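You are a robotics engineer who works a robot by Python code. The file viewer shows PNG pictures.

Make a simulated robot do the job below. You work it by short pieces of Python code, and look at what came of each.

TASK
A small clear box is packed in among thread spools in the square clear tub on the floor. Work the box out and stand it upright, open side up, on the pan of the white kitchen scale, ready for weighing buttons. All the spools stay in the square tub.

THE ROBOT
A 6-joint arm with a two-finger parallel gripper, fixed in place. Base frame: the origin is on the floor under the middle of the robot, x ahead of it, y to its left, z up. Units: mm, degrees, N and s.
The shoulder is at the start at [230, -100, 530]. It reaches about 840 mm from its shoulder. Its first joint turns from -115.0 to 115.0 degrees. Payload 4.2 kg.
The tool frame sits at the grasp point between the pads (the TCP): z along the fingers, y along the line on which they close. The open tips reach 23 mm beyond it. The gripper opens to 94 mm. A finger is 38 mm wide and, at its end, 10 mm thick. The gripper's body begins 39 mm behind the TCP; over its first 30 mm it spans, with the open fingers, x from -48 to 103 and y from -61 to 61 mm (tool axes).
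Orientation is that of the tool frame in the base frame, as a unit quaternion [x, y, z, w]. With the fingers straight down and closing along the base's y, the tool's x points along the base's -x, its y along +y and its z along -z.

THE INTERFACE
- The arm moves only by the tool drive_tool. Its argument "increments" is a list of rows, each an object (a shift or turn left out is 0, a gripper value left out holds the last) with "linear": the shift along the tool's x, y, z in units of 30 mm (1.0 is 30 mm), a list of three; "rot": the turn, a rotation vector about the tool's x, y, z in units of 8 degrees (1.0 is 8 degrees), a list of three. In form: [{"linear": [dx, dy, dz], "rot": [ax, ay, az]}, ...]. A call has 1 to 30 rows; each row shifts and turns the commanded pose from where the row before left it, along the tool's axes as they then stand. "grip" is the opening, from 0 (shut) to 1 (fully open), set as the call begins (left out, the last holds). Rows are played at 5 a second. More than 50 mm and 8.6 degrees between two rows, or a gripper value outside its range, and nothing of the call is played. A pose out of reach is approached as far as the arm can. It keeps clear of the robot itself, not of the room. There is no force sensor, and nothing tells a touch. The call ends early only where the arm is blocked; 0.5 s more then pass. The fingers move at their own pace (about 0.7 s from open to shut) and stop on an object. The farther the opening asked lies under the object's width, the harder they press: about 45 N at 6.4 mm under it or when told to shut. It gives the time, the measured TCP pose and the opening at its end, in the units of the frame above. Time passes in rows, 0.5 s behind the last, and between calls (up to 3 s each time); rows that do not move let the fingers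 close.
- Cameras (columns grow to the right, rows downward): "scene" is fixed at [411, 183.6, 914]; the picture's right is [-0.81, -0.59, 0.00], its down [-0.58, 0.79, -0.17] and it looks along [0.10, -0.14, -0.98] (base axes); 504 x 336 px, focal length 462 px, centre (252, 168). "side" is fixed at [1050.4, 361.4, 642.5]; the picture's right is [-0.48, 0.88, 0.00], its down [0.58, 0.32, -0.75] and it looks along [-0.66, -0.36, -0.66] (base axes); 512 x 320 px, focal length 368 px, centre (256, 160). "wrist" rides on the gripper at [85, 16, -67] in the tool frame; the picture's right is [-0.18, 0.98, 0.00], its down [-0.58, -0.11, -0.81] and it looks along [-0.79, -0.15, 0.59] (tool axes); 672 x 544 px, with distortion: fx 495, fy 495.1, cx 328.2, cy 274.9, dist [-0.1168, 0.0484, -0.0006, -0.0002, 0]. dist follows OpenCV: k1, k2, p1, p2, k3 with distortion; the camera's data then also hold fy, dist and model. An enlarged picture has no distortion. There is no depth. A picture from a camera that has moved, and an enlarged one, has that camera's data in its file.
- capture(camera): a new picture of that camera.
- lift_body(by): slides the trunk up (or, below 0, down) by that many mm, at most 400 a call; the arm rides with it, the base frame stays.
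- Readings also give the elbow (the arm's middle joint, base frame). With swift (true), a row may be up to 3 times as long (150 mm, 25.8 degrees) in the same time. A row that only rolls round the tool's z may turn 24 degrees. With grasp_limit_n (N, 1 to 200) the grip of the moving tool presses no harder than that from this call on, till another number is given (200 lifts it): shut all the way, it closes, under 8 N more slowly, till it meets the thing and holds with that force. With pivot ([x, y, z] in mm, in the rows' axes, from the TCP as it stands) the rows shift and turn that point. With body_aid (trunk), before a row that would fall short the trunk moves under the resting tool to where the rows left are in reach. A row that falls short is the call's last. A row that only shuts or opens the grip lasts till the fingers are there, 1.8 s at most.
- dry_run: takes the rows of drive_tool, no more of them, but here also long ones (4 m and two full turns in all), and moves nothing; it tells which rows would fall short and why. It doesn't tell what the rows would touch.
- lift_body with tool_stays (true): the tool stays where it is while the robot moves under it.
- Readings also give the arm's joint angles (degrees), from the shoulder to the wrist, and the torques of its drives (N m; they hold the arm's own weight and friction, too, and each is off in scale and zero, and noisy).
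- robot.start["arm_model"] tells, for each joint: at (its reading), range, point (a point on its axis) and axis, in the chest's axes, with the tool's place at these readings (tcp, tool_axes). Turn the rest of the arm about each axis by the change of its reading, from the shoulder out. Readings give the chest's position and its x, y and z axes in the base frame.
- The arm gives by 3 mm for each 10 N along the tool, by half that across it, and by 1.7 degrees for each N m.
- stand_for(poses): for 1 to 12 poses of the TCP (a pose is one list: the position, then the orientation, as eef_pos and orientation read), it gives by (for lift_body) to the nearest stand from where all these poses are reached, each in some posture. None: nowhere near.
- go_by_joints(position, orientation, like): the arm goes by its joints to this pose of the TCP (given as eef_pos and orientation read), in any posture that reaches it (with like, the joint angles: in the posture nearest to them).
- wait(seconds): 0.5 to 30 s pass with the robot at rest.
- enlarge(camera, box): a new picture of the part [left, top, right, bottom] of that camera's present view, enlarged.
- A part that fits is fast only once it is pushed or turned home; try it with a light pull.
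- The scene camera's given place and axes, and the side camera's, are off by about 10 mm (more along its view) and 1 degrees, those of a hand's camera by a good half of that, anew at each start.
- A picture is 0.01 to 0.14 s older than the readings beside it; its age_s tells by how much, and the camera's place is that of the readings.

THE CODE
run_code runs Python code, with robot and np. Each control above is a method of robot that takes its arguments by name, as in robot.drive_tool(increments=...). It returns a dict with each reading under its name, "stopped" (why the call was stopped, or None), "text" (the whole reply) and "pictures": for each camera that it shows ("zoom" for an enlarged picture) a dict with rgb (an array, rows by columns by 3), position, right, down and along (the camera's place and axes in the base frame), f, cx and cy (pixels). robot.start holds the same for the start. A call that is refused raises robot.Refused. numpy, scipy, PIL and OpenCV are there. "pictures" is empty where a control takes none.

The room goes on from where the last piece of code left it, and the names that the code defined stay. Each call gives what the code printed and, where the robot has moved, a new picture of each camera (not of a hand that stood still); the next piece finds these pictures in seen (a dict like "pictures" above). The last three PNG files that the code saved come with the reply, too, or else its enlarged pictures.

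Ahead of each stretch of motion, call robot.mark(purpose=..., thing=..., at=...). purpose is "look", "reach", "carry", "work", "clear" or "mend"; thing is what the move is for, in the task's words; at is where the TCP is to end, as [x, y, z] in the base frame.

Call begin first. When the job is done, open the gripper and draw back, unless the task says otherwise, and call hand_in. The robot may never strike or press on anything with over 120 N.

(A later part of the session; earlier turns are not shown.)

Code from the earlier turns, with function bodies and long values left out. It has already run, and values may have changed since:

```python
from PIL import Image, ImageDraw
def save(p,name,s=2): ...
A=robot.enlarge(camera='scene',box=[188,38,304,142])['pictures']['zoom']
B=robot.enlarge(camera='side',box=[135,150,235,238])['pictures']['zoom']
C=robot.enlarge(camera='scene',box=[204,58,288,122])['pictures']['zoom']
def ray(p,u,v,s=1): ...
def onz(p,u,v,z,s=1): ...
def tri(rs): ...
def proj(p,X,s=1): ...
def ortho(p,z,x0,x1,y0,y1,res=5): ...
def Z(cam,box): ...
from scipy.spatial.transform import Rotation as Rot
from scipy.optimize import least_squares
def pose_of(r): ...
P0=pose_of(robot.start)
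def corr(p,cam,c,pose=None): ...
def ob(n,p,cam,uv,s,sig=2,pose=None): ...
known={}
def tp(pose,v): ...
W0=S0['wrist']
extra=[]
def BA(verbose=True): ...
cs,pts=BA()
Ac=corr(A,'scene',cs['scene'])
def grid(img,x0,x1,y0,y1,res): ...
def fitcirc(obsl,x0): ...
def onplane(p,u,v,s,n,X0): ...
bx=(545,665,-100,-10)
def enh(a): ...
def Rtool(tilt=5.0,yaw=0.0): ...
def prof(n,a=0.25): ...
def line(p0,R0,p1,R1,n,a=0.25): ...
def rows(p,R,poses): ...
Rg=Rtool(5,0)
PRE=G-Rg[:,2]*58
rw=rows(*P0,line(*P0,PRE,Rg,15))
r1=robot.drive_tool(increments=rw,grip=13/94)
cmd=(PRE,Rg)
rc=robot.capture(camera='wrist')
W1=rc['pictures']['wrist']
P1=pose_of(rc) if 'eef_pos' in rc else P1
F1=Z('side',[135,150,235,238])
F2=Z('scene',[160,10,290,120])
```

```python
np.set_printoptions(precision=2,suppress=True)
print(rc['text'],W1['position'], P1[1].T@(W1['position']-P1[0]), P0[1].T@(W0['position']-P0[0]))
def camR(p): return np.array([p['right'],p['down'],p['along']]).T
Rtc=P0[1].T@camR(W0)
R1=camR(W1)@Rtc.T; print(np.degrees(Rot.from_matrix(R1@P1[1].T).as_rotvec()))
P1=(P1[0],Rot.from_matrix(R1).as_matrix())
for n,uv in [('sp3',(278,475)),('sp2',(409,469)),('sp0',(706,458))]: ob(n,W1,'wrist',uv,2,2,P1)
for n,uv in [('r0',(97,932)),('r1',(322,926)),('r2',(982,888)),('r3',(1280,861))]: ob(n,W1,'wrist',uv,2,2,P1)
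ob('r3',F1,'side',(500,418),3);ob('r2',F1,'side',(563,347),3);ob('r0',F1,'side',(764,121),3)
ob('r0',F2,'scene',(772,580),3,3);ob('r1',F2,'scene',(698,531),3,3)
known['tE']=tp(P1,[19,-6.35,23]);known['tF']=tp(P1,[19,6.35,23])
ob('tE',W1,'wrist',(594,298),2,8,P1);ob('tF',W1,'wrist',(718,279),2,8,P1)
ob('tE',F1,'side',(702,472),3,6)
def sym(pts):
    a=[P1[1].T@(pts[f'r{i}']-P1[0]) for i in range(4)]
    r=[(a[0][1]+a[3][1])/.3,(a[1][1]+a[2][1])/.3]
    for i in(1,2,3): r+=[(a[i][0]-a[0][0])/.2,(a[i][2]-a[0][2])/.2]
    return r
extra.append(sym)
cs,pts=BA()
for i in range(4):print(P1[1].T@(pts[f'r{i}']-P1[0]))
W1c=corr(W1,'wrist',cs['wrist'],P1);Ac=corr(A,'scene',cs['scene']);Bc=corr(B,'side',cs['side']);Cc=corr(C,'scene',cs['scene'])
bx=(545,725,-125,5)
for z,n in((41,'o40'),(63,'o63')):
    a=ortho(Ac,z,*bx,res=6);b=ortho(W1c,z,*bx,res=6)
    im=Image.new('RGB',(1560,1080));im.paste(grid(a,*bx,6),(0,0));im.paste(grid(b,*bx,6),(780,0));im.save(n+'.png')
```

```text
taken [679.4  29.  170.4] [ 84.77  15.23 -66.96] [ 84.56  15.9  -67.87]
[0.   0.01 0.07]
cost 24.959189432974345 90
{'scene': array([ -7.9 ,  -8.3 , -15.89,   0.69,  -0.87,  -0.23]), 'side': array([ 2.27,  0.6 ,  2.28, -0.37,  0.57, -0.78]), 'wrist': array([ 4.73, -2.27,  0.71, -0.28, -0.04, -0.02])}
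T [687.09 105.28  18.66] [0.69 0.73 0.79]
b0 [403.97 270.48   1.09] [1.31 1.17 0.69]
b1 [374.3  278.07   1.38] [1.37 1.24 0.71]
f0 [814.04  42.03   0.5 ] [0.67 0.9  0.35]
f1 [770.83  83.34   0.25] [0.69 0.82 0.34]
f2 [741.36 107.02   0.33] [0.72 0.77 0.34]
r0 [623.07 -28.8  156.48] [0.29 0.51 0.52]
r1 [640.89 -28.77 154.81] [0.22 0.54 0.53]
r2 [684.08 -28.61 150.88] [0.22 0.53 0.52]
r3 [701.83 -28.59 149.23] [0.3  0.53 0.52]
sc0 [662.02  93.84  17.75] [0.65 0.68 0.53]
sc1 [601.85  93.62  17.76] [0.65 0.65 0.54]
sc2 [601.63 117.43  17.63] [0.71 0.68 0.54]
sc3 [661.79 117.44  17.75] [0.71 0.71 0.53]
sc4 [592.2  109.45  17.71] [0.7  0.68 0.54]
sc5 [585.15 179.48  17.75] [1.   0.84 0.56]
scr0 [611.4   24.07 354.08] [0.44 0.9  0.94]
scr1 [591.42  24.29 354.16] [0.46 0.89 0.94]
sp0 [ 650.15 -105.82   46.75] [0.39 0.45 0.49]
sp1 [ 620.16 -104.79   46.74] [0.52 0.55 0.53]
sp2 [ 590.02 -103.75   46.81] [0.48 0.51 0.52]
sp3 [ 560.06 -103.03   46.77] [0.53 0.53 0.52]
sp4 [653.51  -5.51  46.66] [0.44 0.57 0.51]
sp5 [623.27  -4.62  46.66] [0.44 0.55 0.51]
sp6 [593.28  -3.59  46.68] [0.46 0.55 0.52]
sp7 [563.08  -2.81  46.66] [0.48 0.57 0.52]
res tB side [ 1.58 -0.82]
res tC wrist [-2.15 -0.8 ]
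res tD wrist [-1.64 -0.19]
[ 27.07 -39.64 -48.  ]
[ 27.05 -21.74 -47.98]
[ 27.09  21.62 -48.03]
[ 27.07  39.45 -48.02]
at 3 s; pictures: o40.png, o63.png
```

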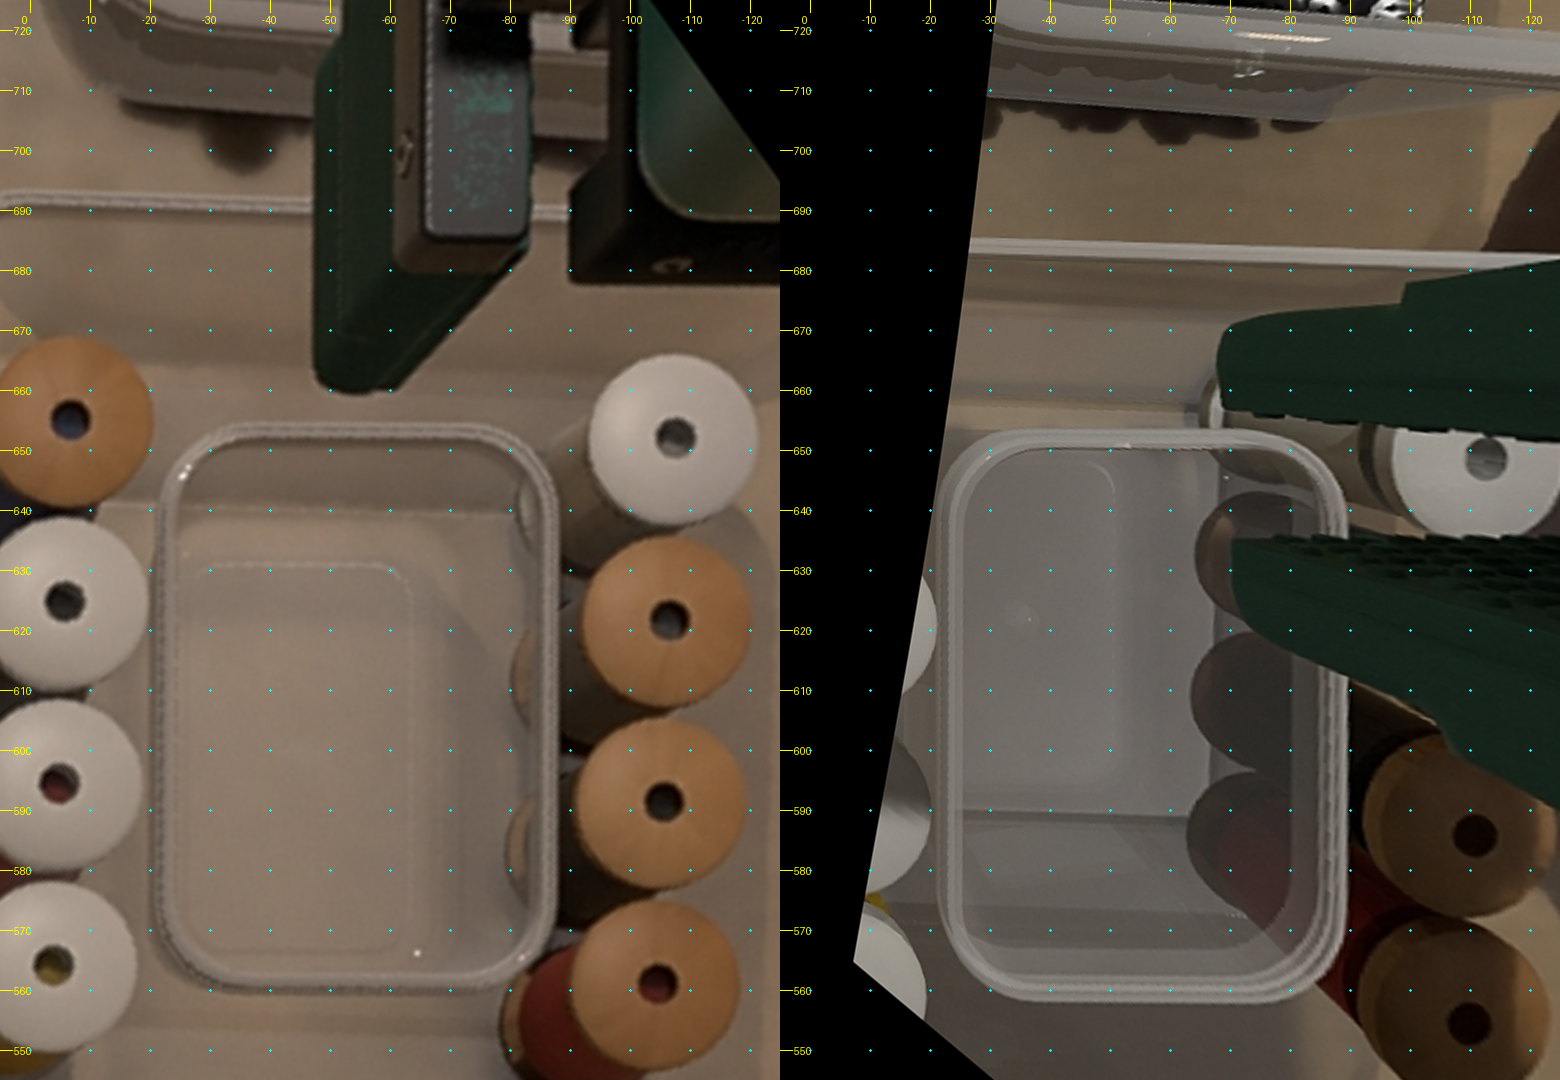

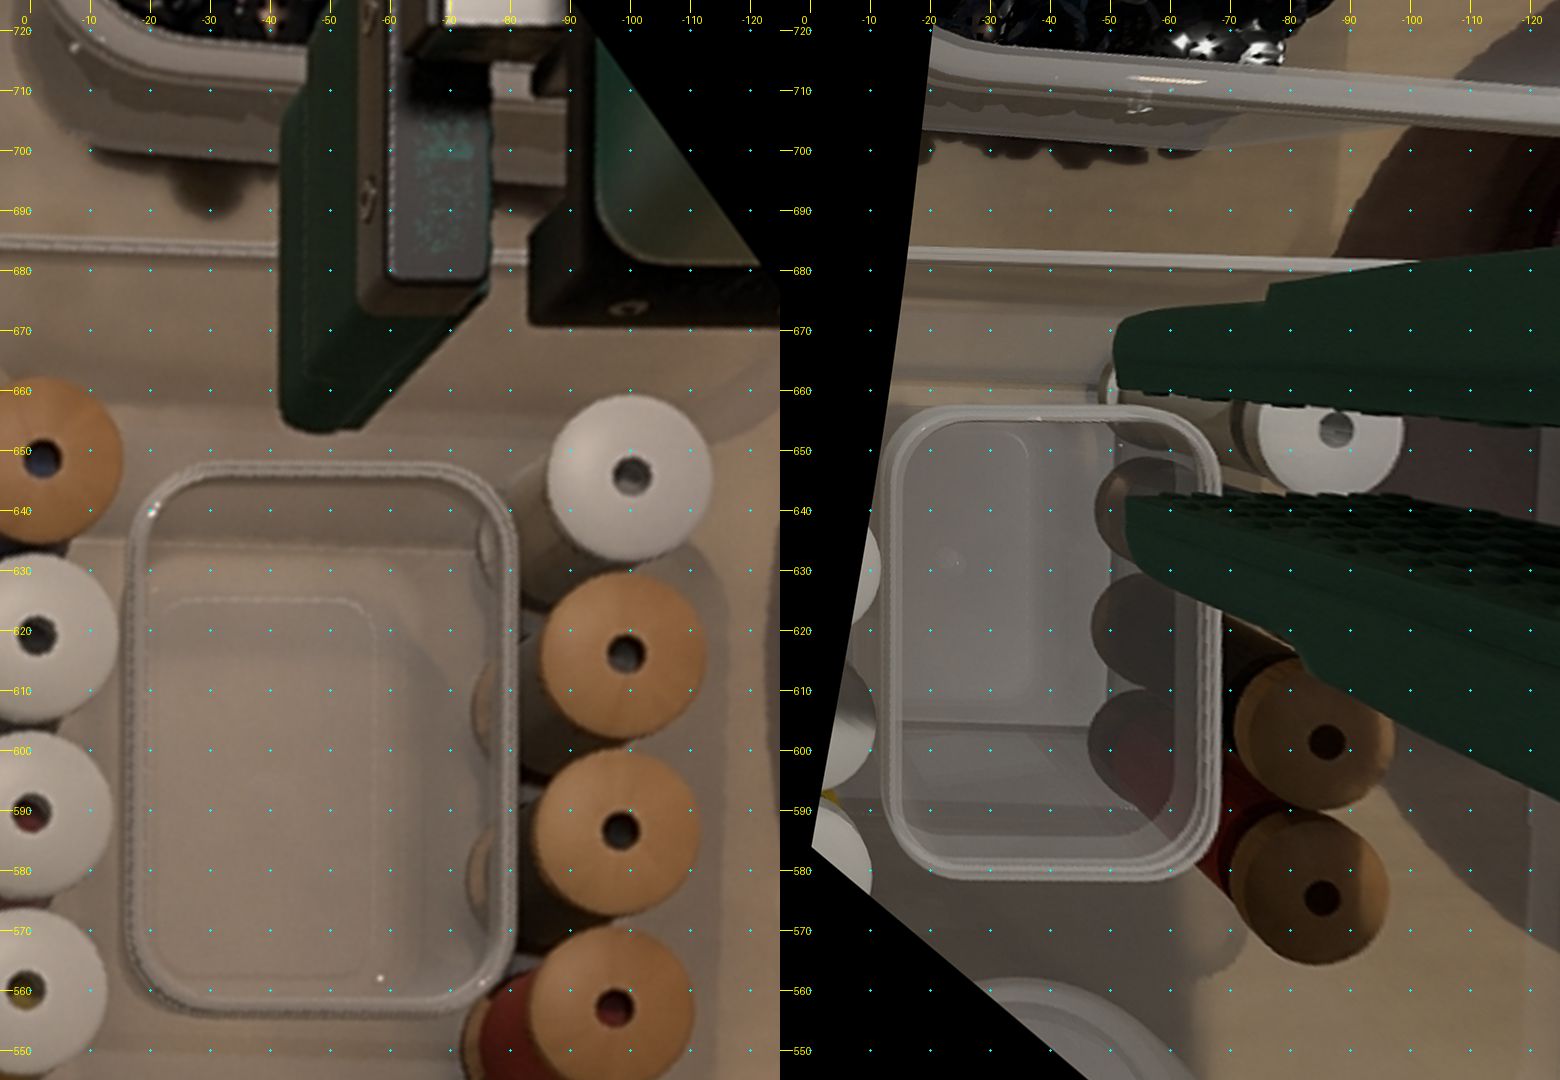

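```python
wall=np.array([652.1,-55.0,40.5]);d=P1[1].T@(wall-P1[0]);print(d)
step=np.array([d[0],d[1],d[2]-5.2])
G=cmd[0]+cmd[1]@step
robot.mark(purpose='reach',thing='small clear box',at=[float(v) for v in P1[0]+P1[1]@step])
r2=robot.drive_tool(increments=rows(*cmd,line(*cmd,G,Rg,8,0.35)));cmd=(G,Rg)
print(r2['text'],G);P2=pose_of(r2)
W2=robot.capture(camera='wrist')['pictures']['wrist'];F1=Z('side',[135,150,235,238])
save(W2,'W2.png',2);save(F1,'F1.png',2)
```

```text
[ 0.62 -0.14 64.79]
t: 5.2
eef_pos: [652.0, -54.8, 45.5]
orientation: [0.706, 0.707, -0.031, -0.032]
gripper_width: 12.7
joint angles: [-5.7, 85.6, 0.0, 84.6, -0.6, 15.1, 95.7]
joint torques: [1.15, -30.21, -0.47, -2.17, -0.23, 0.03, -0.15]
elbow: [579.6, -66.6, 519.8]
joints allow a turn about the tool's z of: [70.0, -260.0]
trunk travel left (down, up): [-125.0, 865.0]
chest position: [229.1, 0.1, 530.0]
chest axes: [[1.0, 0.0, 0.0009], [0.0, 1.0, 0.0002], [-0.0009, -0.0002, 1.0]] [650.84 -54.38  45.41]
at 5 s; pictures: scene, wrist, side, W2.png, F1.png
```

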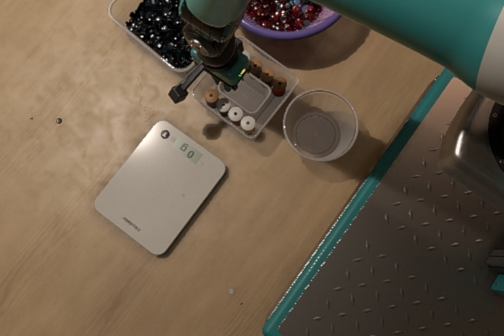

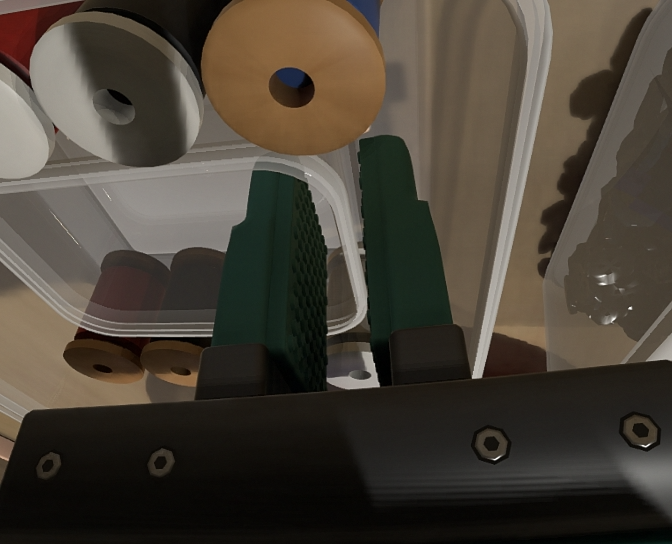

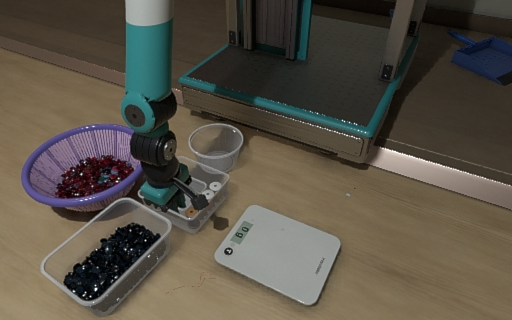

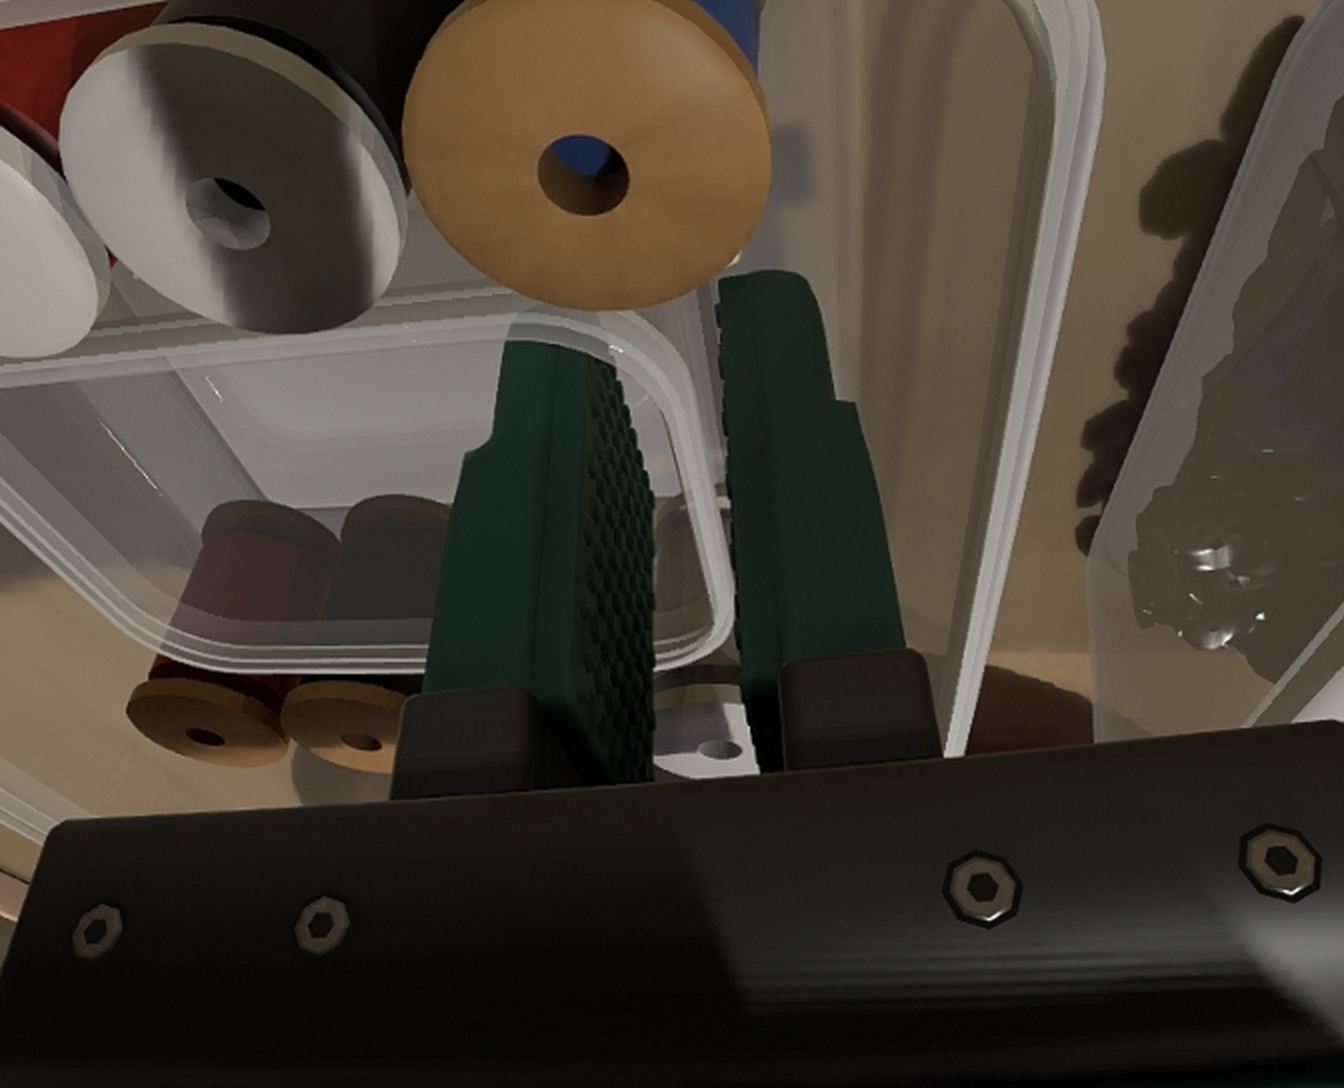

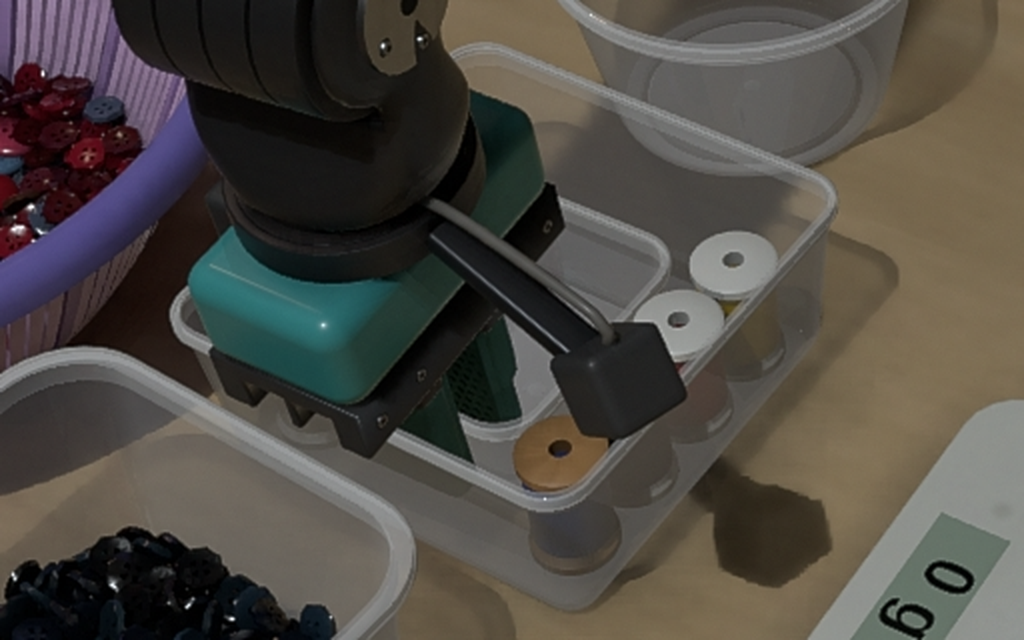

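```python
robot.mark(purpose='reach',thing='small clear box',at=[float(v) for v in P2[0]])
r3=robot.drive_tool(increments=[{'linear':[0,0,0],'rot':[0,0,0]}],grip=0.0,grasp_limit_n=20)
print(r3['text']);P3=pose_of(r3)
W3=robot.capture(camera='wrist')['pictures']['wrist'];F1=Z('side',[135,150,235,238]);F2=Z('scene',[188,38,304,142])
save(W3,'W3.png',2);save(F1,'F1.png',2);save(F2,'F2.png',2)
```

```text
t: 5.7
eef_pos: [652.6, -54.4, 47.6]
orientation: [0.705, 0.707, -0.035, -0.035]
gripper_width: 9.0
joint angles: [-5.7, 85.4, 0.0, 84.6, -0.7, 15.6, 95.7]
joint torques: [2.1, -28.29, -0.6, -1.63, -0.19, -0.47, -0.12]
elbow: [582.6, -67.7, 520.7]
joints allow a turn about the tool's z of: [70.0, -260.0]
trunk travel left (down, up): [-125.0, 865.0]
chest position: [229.1, 0.1, 530.2]
chest axes: [[1.0, 0.0, 0.001], [0.0, 1.0, 0.0002], [-0.001, -0.0002, 1.0]]
at 6 s; pictures: scene, wrist, side, W3.png, F1.png, F2.png
```

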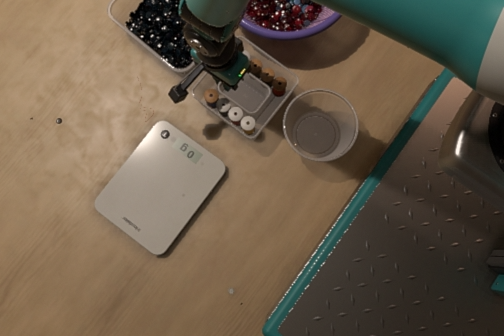

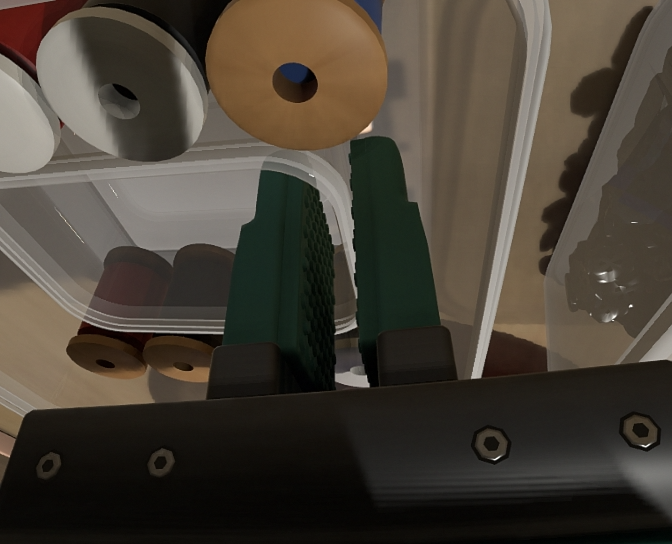

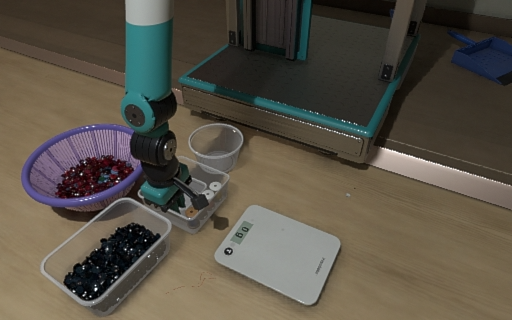

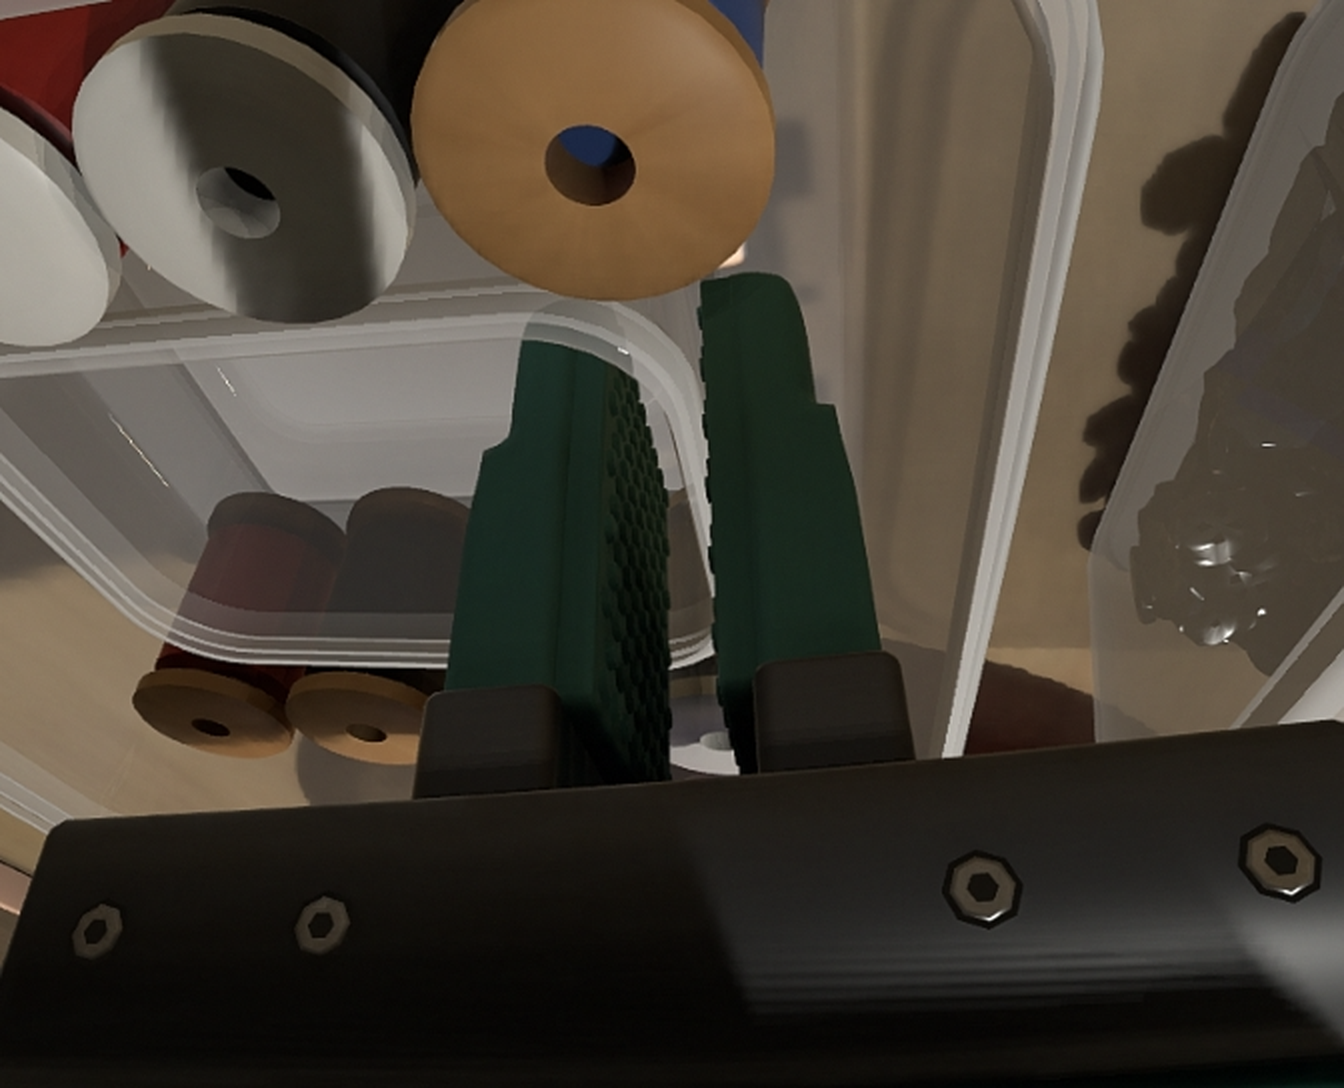

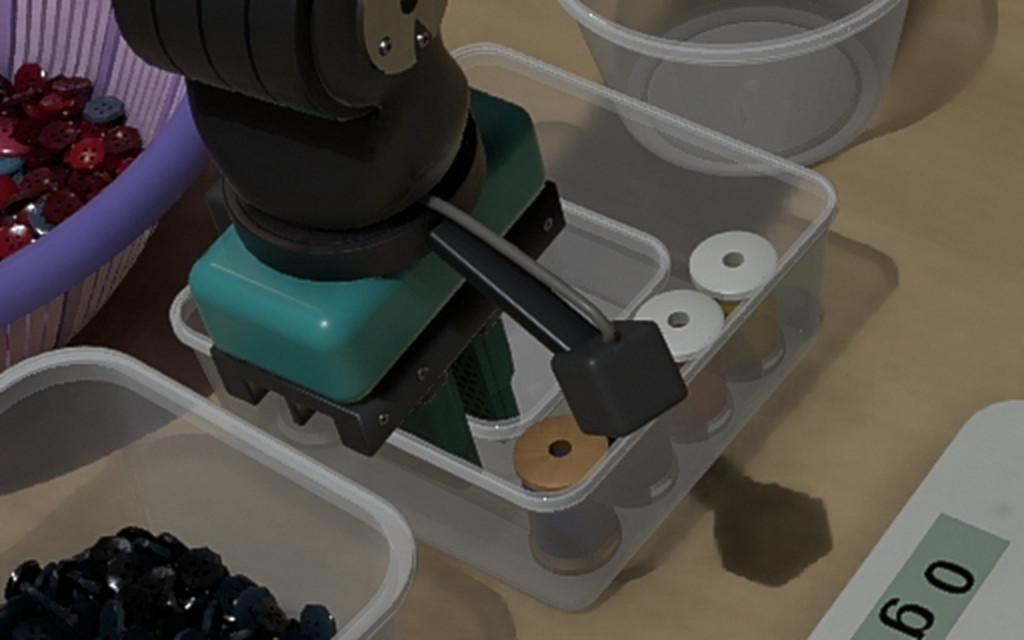

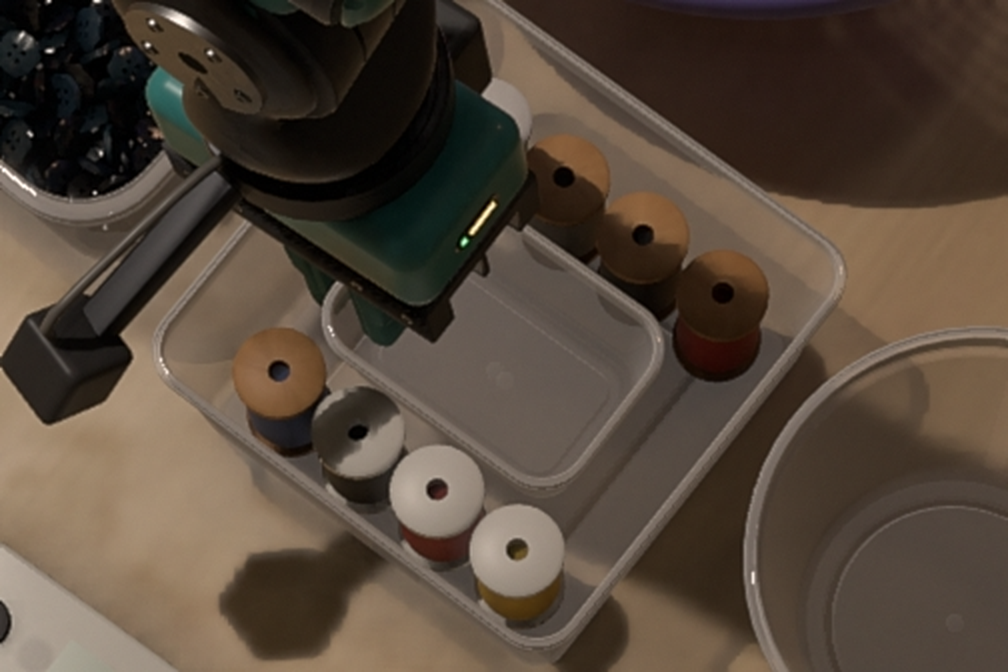

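```python
L1=cmd[0]+[0,0,24.]
robot.mark(purpose='carry',thing='small clear box',at=[float(v) for v in P2[0]+[0,0,24]])
r4=robot.drive_tool(increments=rows(*cmd,line(*cmd,L1,Rg,6,0.35)));cmd=(L1,Rg)
print(r4['text']);P4=pose_of(r4)
W4=robot.capture(camera='wrist')['pictures']['wrist'];F1=Z('side',[135,150,235,238]);F2=Z('scene',[188,38,304,142])
save(W4,'W4.png',2);save(F1,'F1.png',2);save(F2,'F2.png',2)
```

```text
t: 7.8
eef_pos: [651.5, -54.5, 69.1]
orientation: [0.706, 0.707, -0.03, -0.031]
gripper_width: 6.2
joint angles: [-5.8, 81.8, 0.0, 88.4, -0.5, 14.8, 95.8]
joint torques: [2.17, -30.55, -1.03, -1.73, -0.23, 0.1, -0.12]
elbow: [576.0, -62.0, 544.9]
joints allow a turn about the tool's z of: [70.0, -260.0]
trunk travel left (down, up): [-125.0, 865.0]
chest position: [229.1, 0.1, 530.0]
chest axes: [[1.0, 0.0, 0.0009], [0.0, 1.0, 0.0002], [-0.0009, -0.0002, 1.0]]
at 8 s; pictures: scene, wrist, side, W4.png, F1.png, F2.png
```

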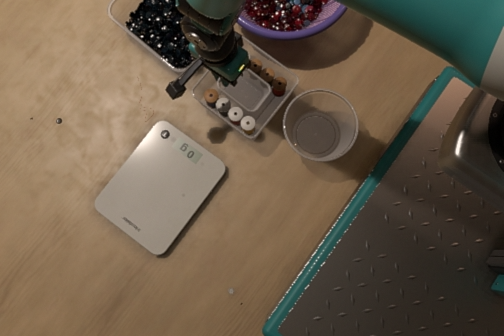

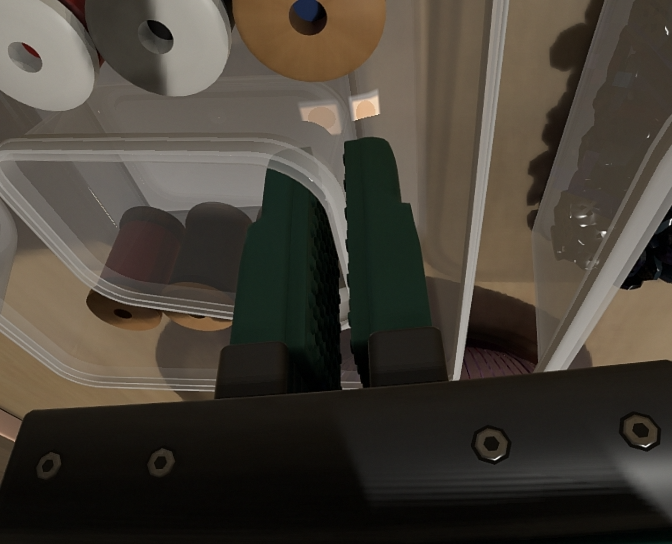

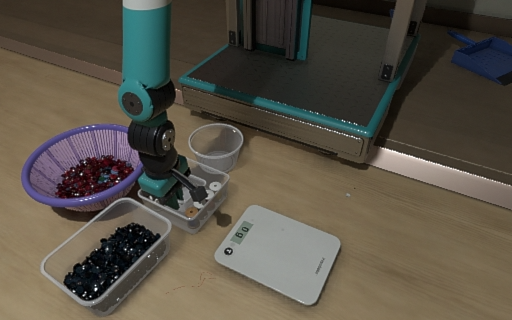

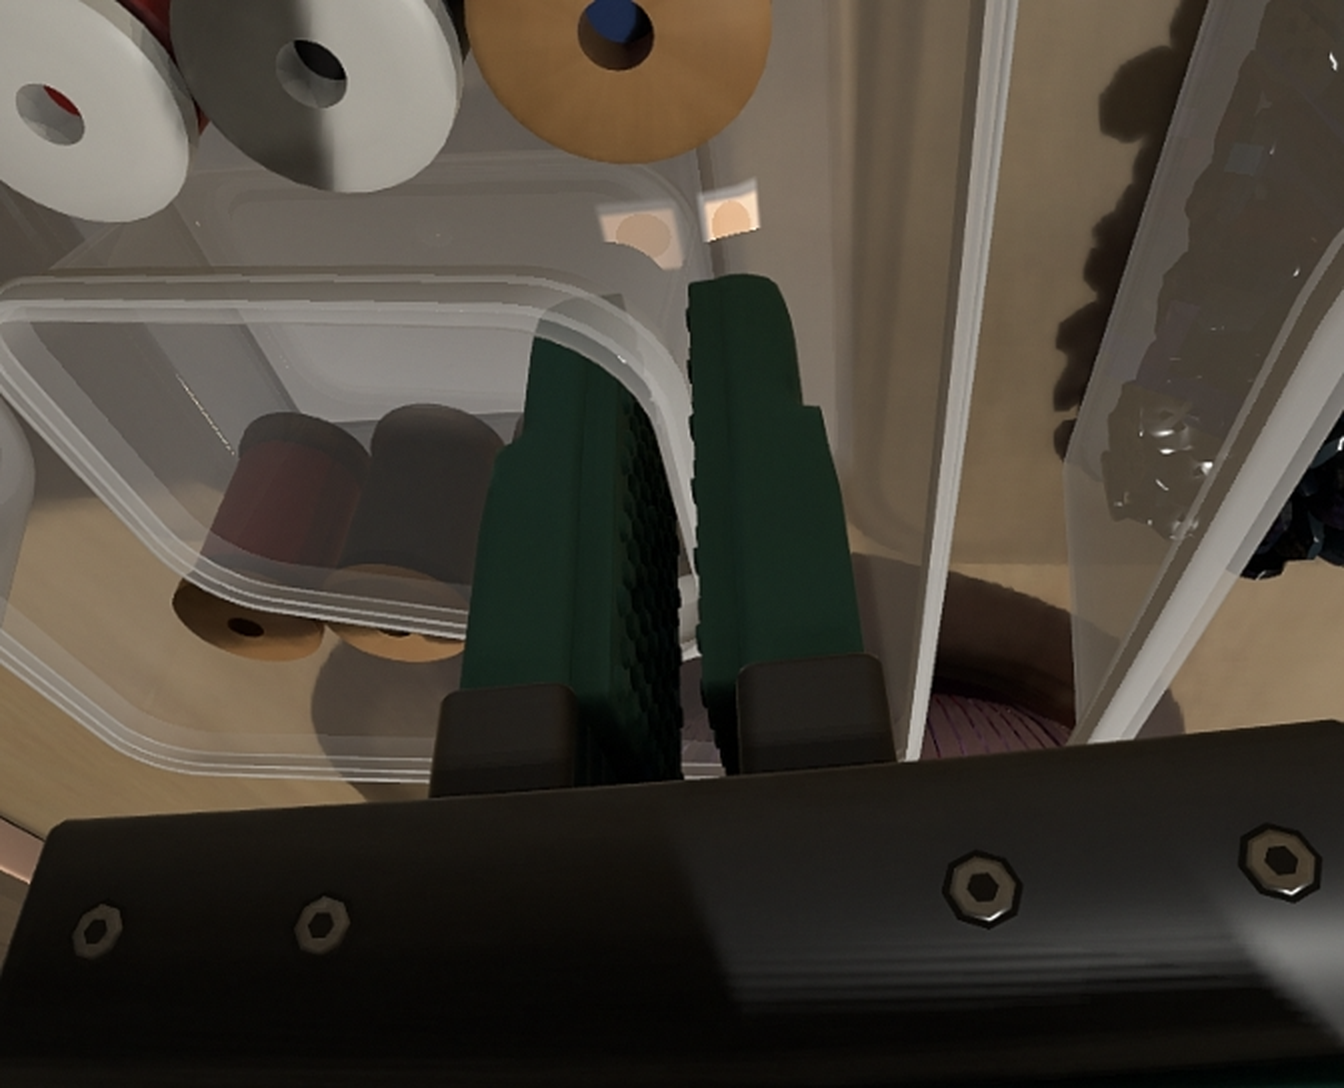

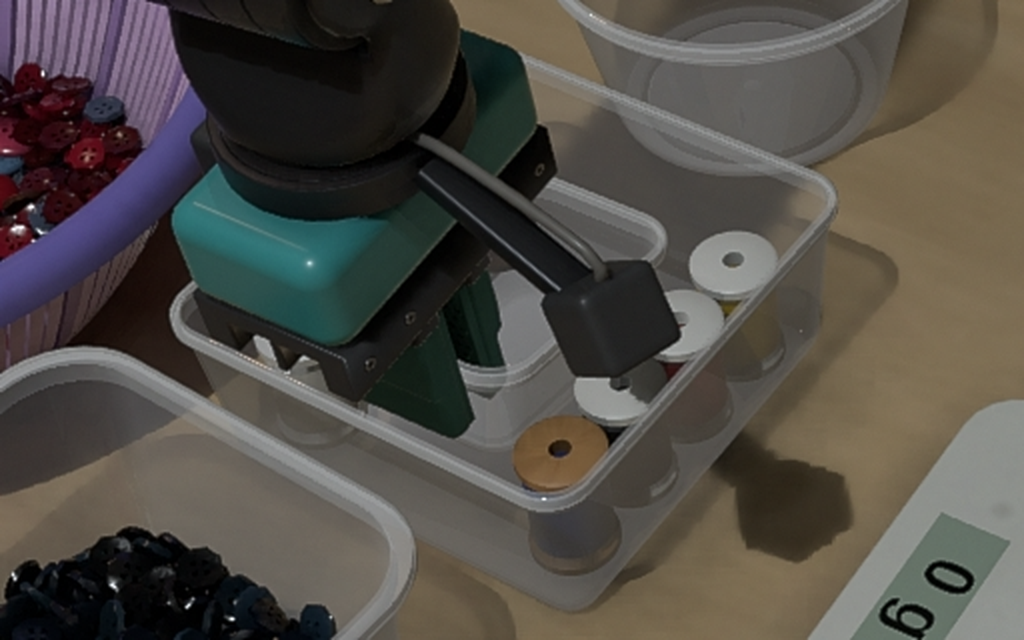

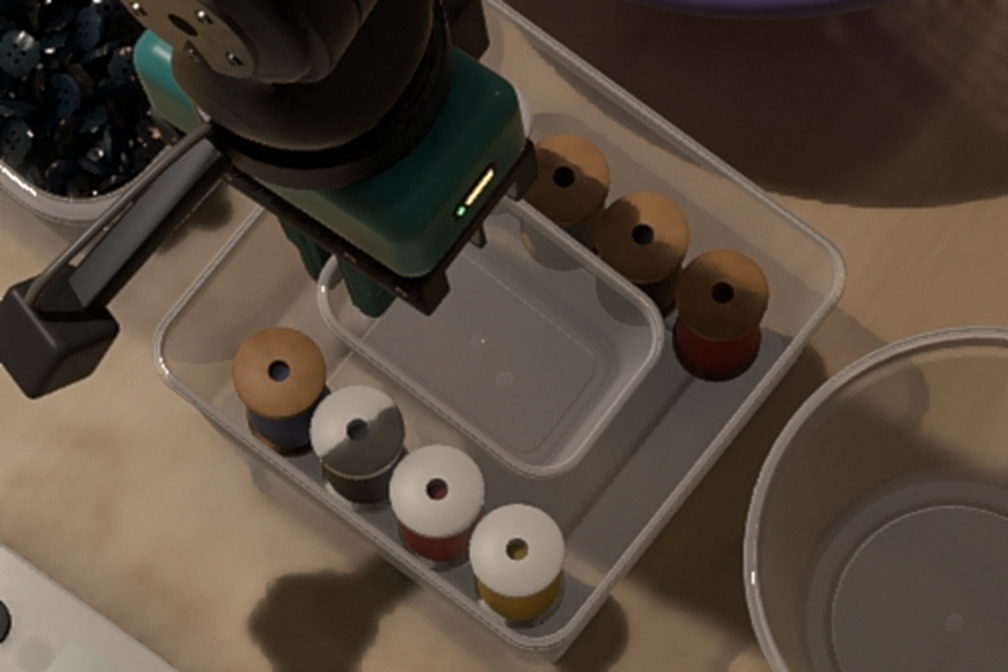

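```python
def rrect(a,b,r,n=14,m=30):
    P=[]
    cs_=[(a-r,b-r,0),(-(a-r),b-r,90),(-(a-r),-(b-r),180),(a-r,-(b-r),270)]
    for cx,cy,t0 in cs_:
        for t in np.radians(np.linspace(t0,t0+90,n)): P.append((cx+r*np.cos(t),cy+r*np.sin(t)))
    P.append(P[0]);P=np.array(P);out=[]
    for i in range(len(P)-1):
        k=max(1,int(np.linalg.norm(P[i+1]-P[i])/1.0))
        out+=[P[i]+(P[i+1]-P[i])*j/k for j in range(k)]
    out.append(out[0]);return np.array(out)
RIM=np.c_[rrect(45.4,31.6,13.5),np.zeros(len(rrect(45.4,31.6,13.5)))]
b_=rrect(33.5,19.5,6);RING=np.c_[b_,np.full(len(b_),-37.0)]
def boxpts(x,M): return M@Rot.from_euler('xyz',x[3:],degrees=True).as_matrix().T+x[:3]
def dist_poly(uv,Q):
    a=Q[:-1];d=Q[1:]-a;t=np.clip(((uv-a)*d).sum(1)/((d*d).sum(1)+1e-9),0,1);e=uv-(a+d*t[:,None]);i=np.argmin((e*e).sum(1))
    return (e[i,0]*d[i,1]-e[i,1]*d[i,0])/(np.linalg.norm(d[i])+1e-9)
def fitbox(views,x0):
    def res(x):
        r=[]
        for p,s,uvs,sig in views:
            Q=proj(p,boxpts(x,RIM),s);r+=[dist_poly(np.array(u,float),Q)/sig for u in uvs]
        return r
    so=least_squares(res,x0,diff_step=None,x_scale=1.0);return so.x,np.round(so.fun,1)
def overlay(p,x,name,s=2):
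    im=Image.fromarray(p['rgb']);im=im.resize((im.width*s,im.height*s),Image.LANCZOS);d=ImageDraw.Draw(im)
    for M,c in((RIM,(255,0,0)),(RING,(0,255,0))):
        for u,v in proj(p,boxpts(x,M),s): d.ellipse([u-1,v-1,u+1,v+1],fill=c)
    im.save(name)
W4c=corr(W4,'wrist',cs['wrist'],P4);F1c=corr(F1,'side',cs['side']);F2c=corr(F2,'scene',cs['scene'])
xb,f=fitbox([(F2c,2,[(323,295),(400,376),(480,436),(545,470),(610,415),(658,330),(580,255),(520,208)],1.5),(F1c,2,[(562,184),(620,208),(661,240),(550,348),(490,377)],2),(W4c,2,[(150,308),(300,308),(480,313),(620,360),(60,425),(130,510),(300,603),(440,625)],5)],np.array([606,-55,58,0,-7,0.]))
print(xb,f)
overlay(W4c,xb,'ow.png');overlay(F1c,xb,'o1.png')
overlay(corr(W2,'wrist',cs['wrist'],P2),np.array([606.9,-55,40.5,0,0,0]),'o2.png')
```

```text
[609.14 -53.64  57.69   0.47  -9.07   0.34] [ 0.2  0.7  0.4  1.9 -0.3  0.5  1.5  0.4 -1.8 -0.7  0.4 -0.5 -0.9 -1.
 -0.8  0.1  1.7  1.6 -0.2  0.4 -0.5]
at 8 s; pictures: ow.png, o1.png, o2.png
```

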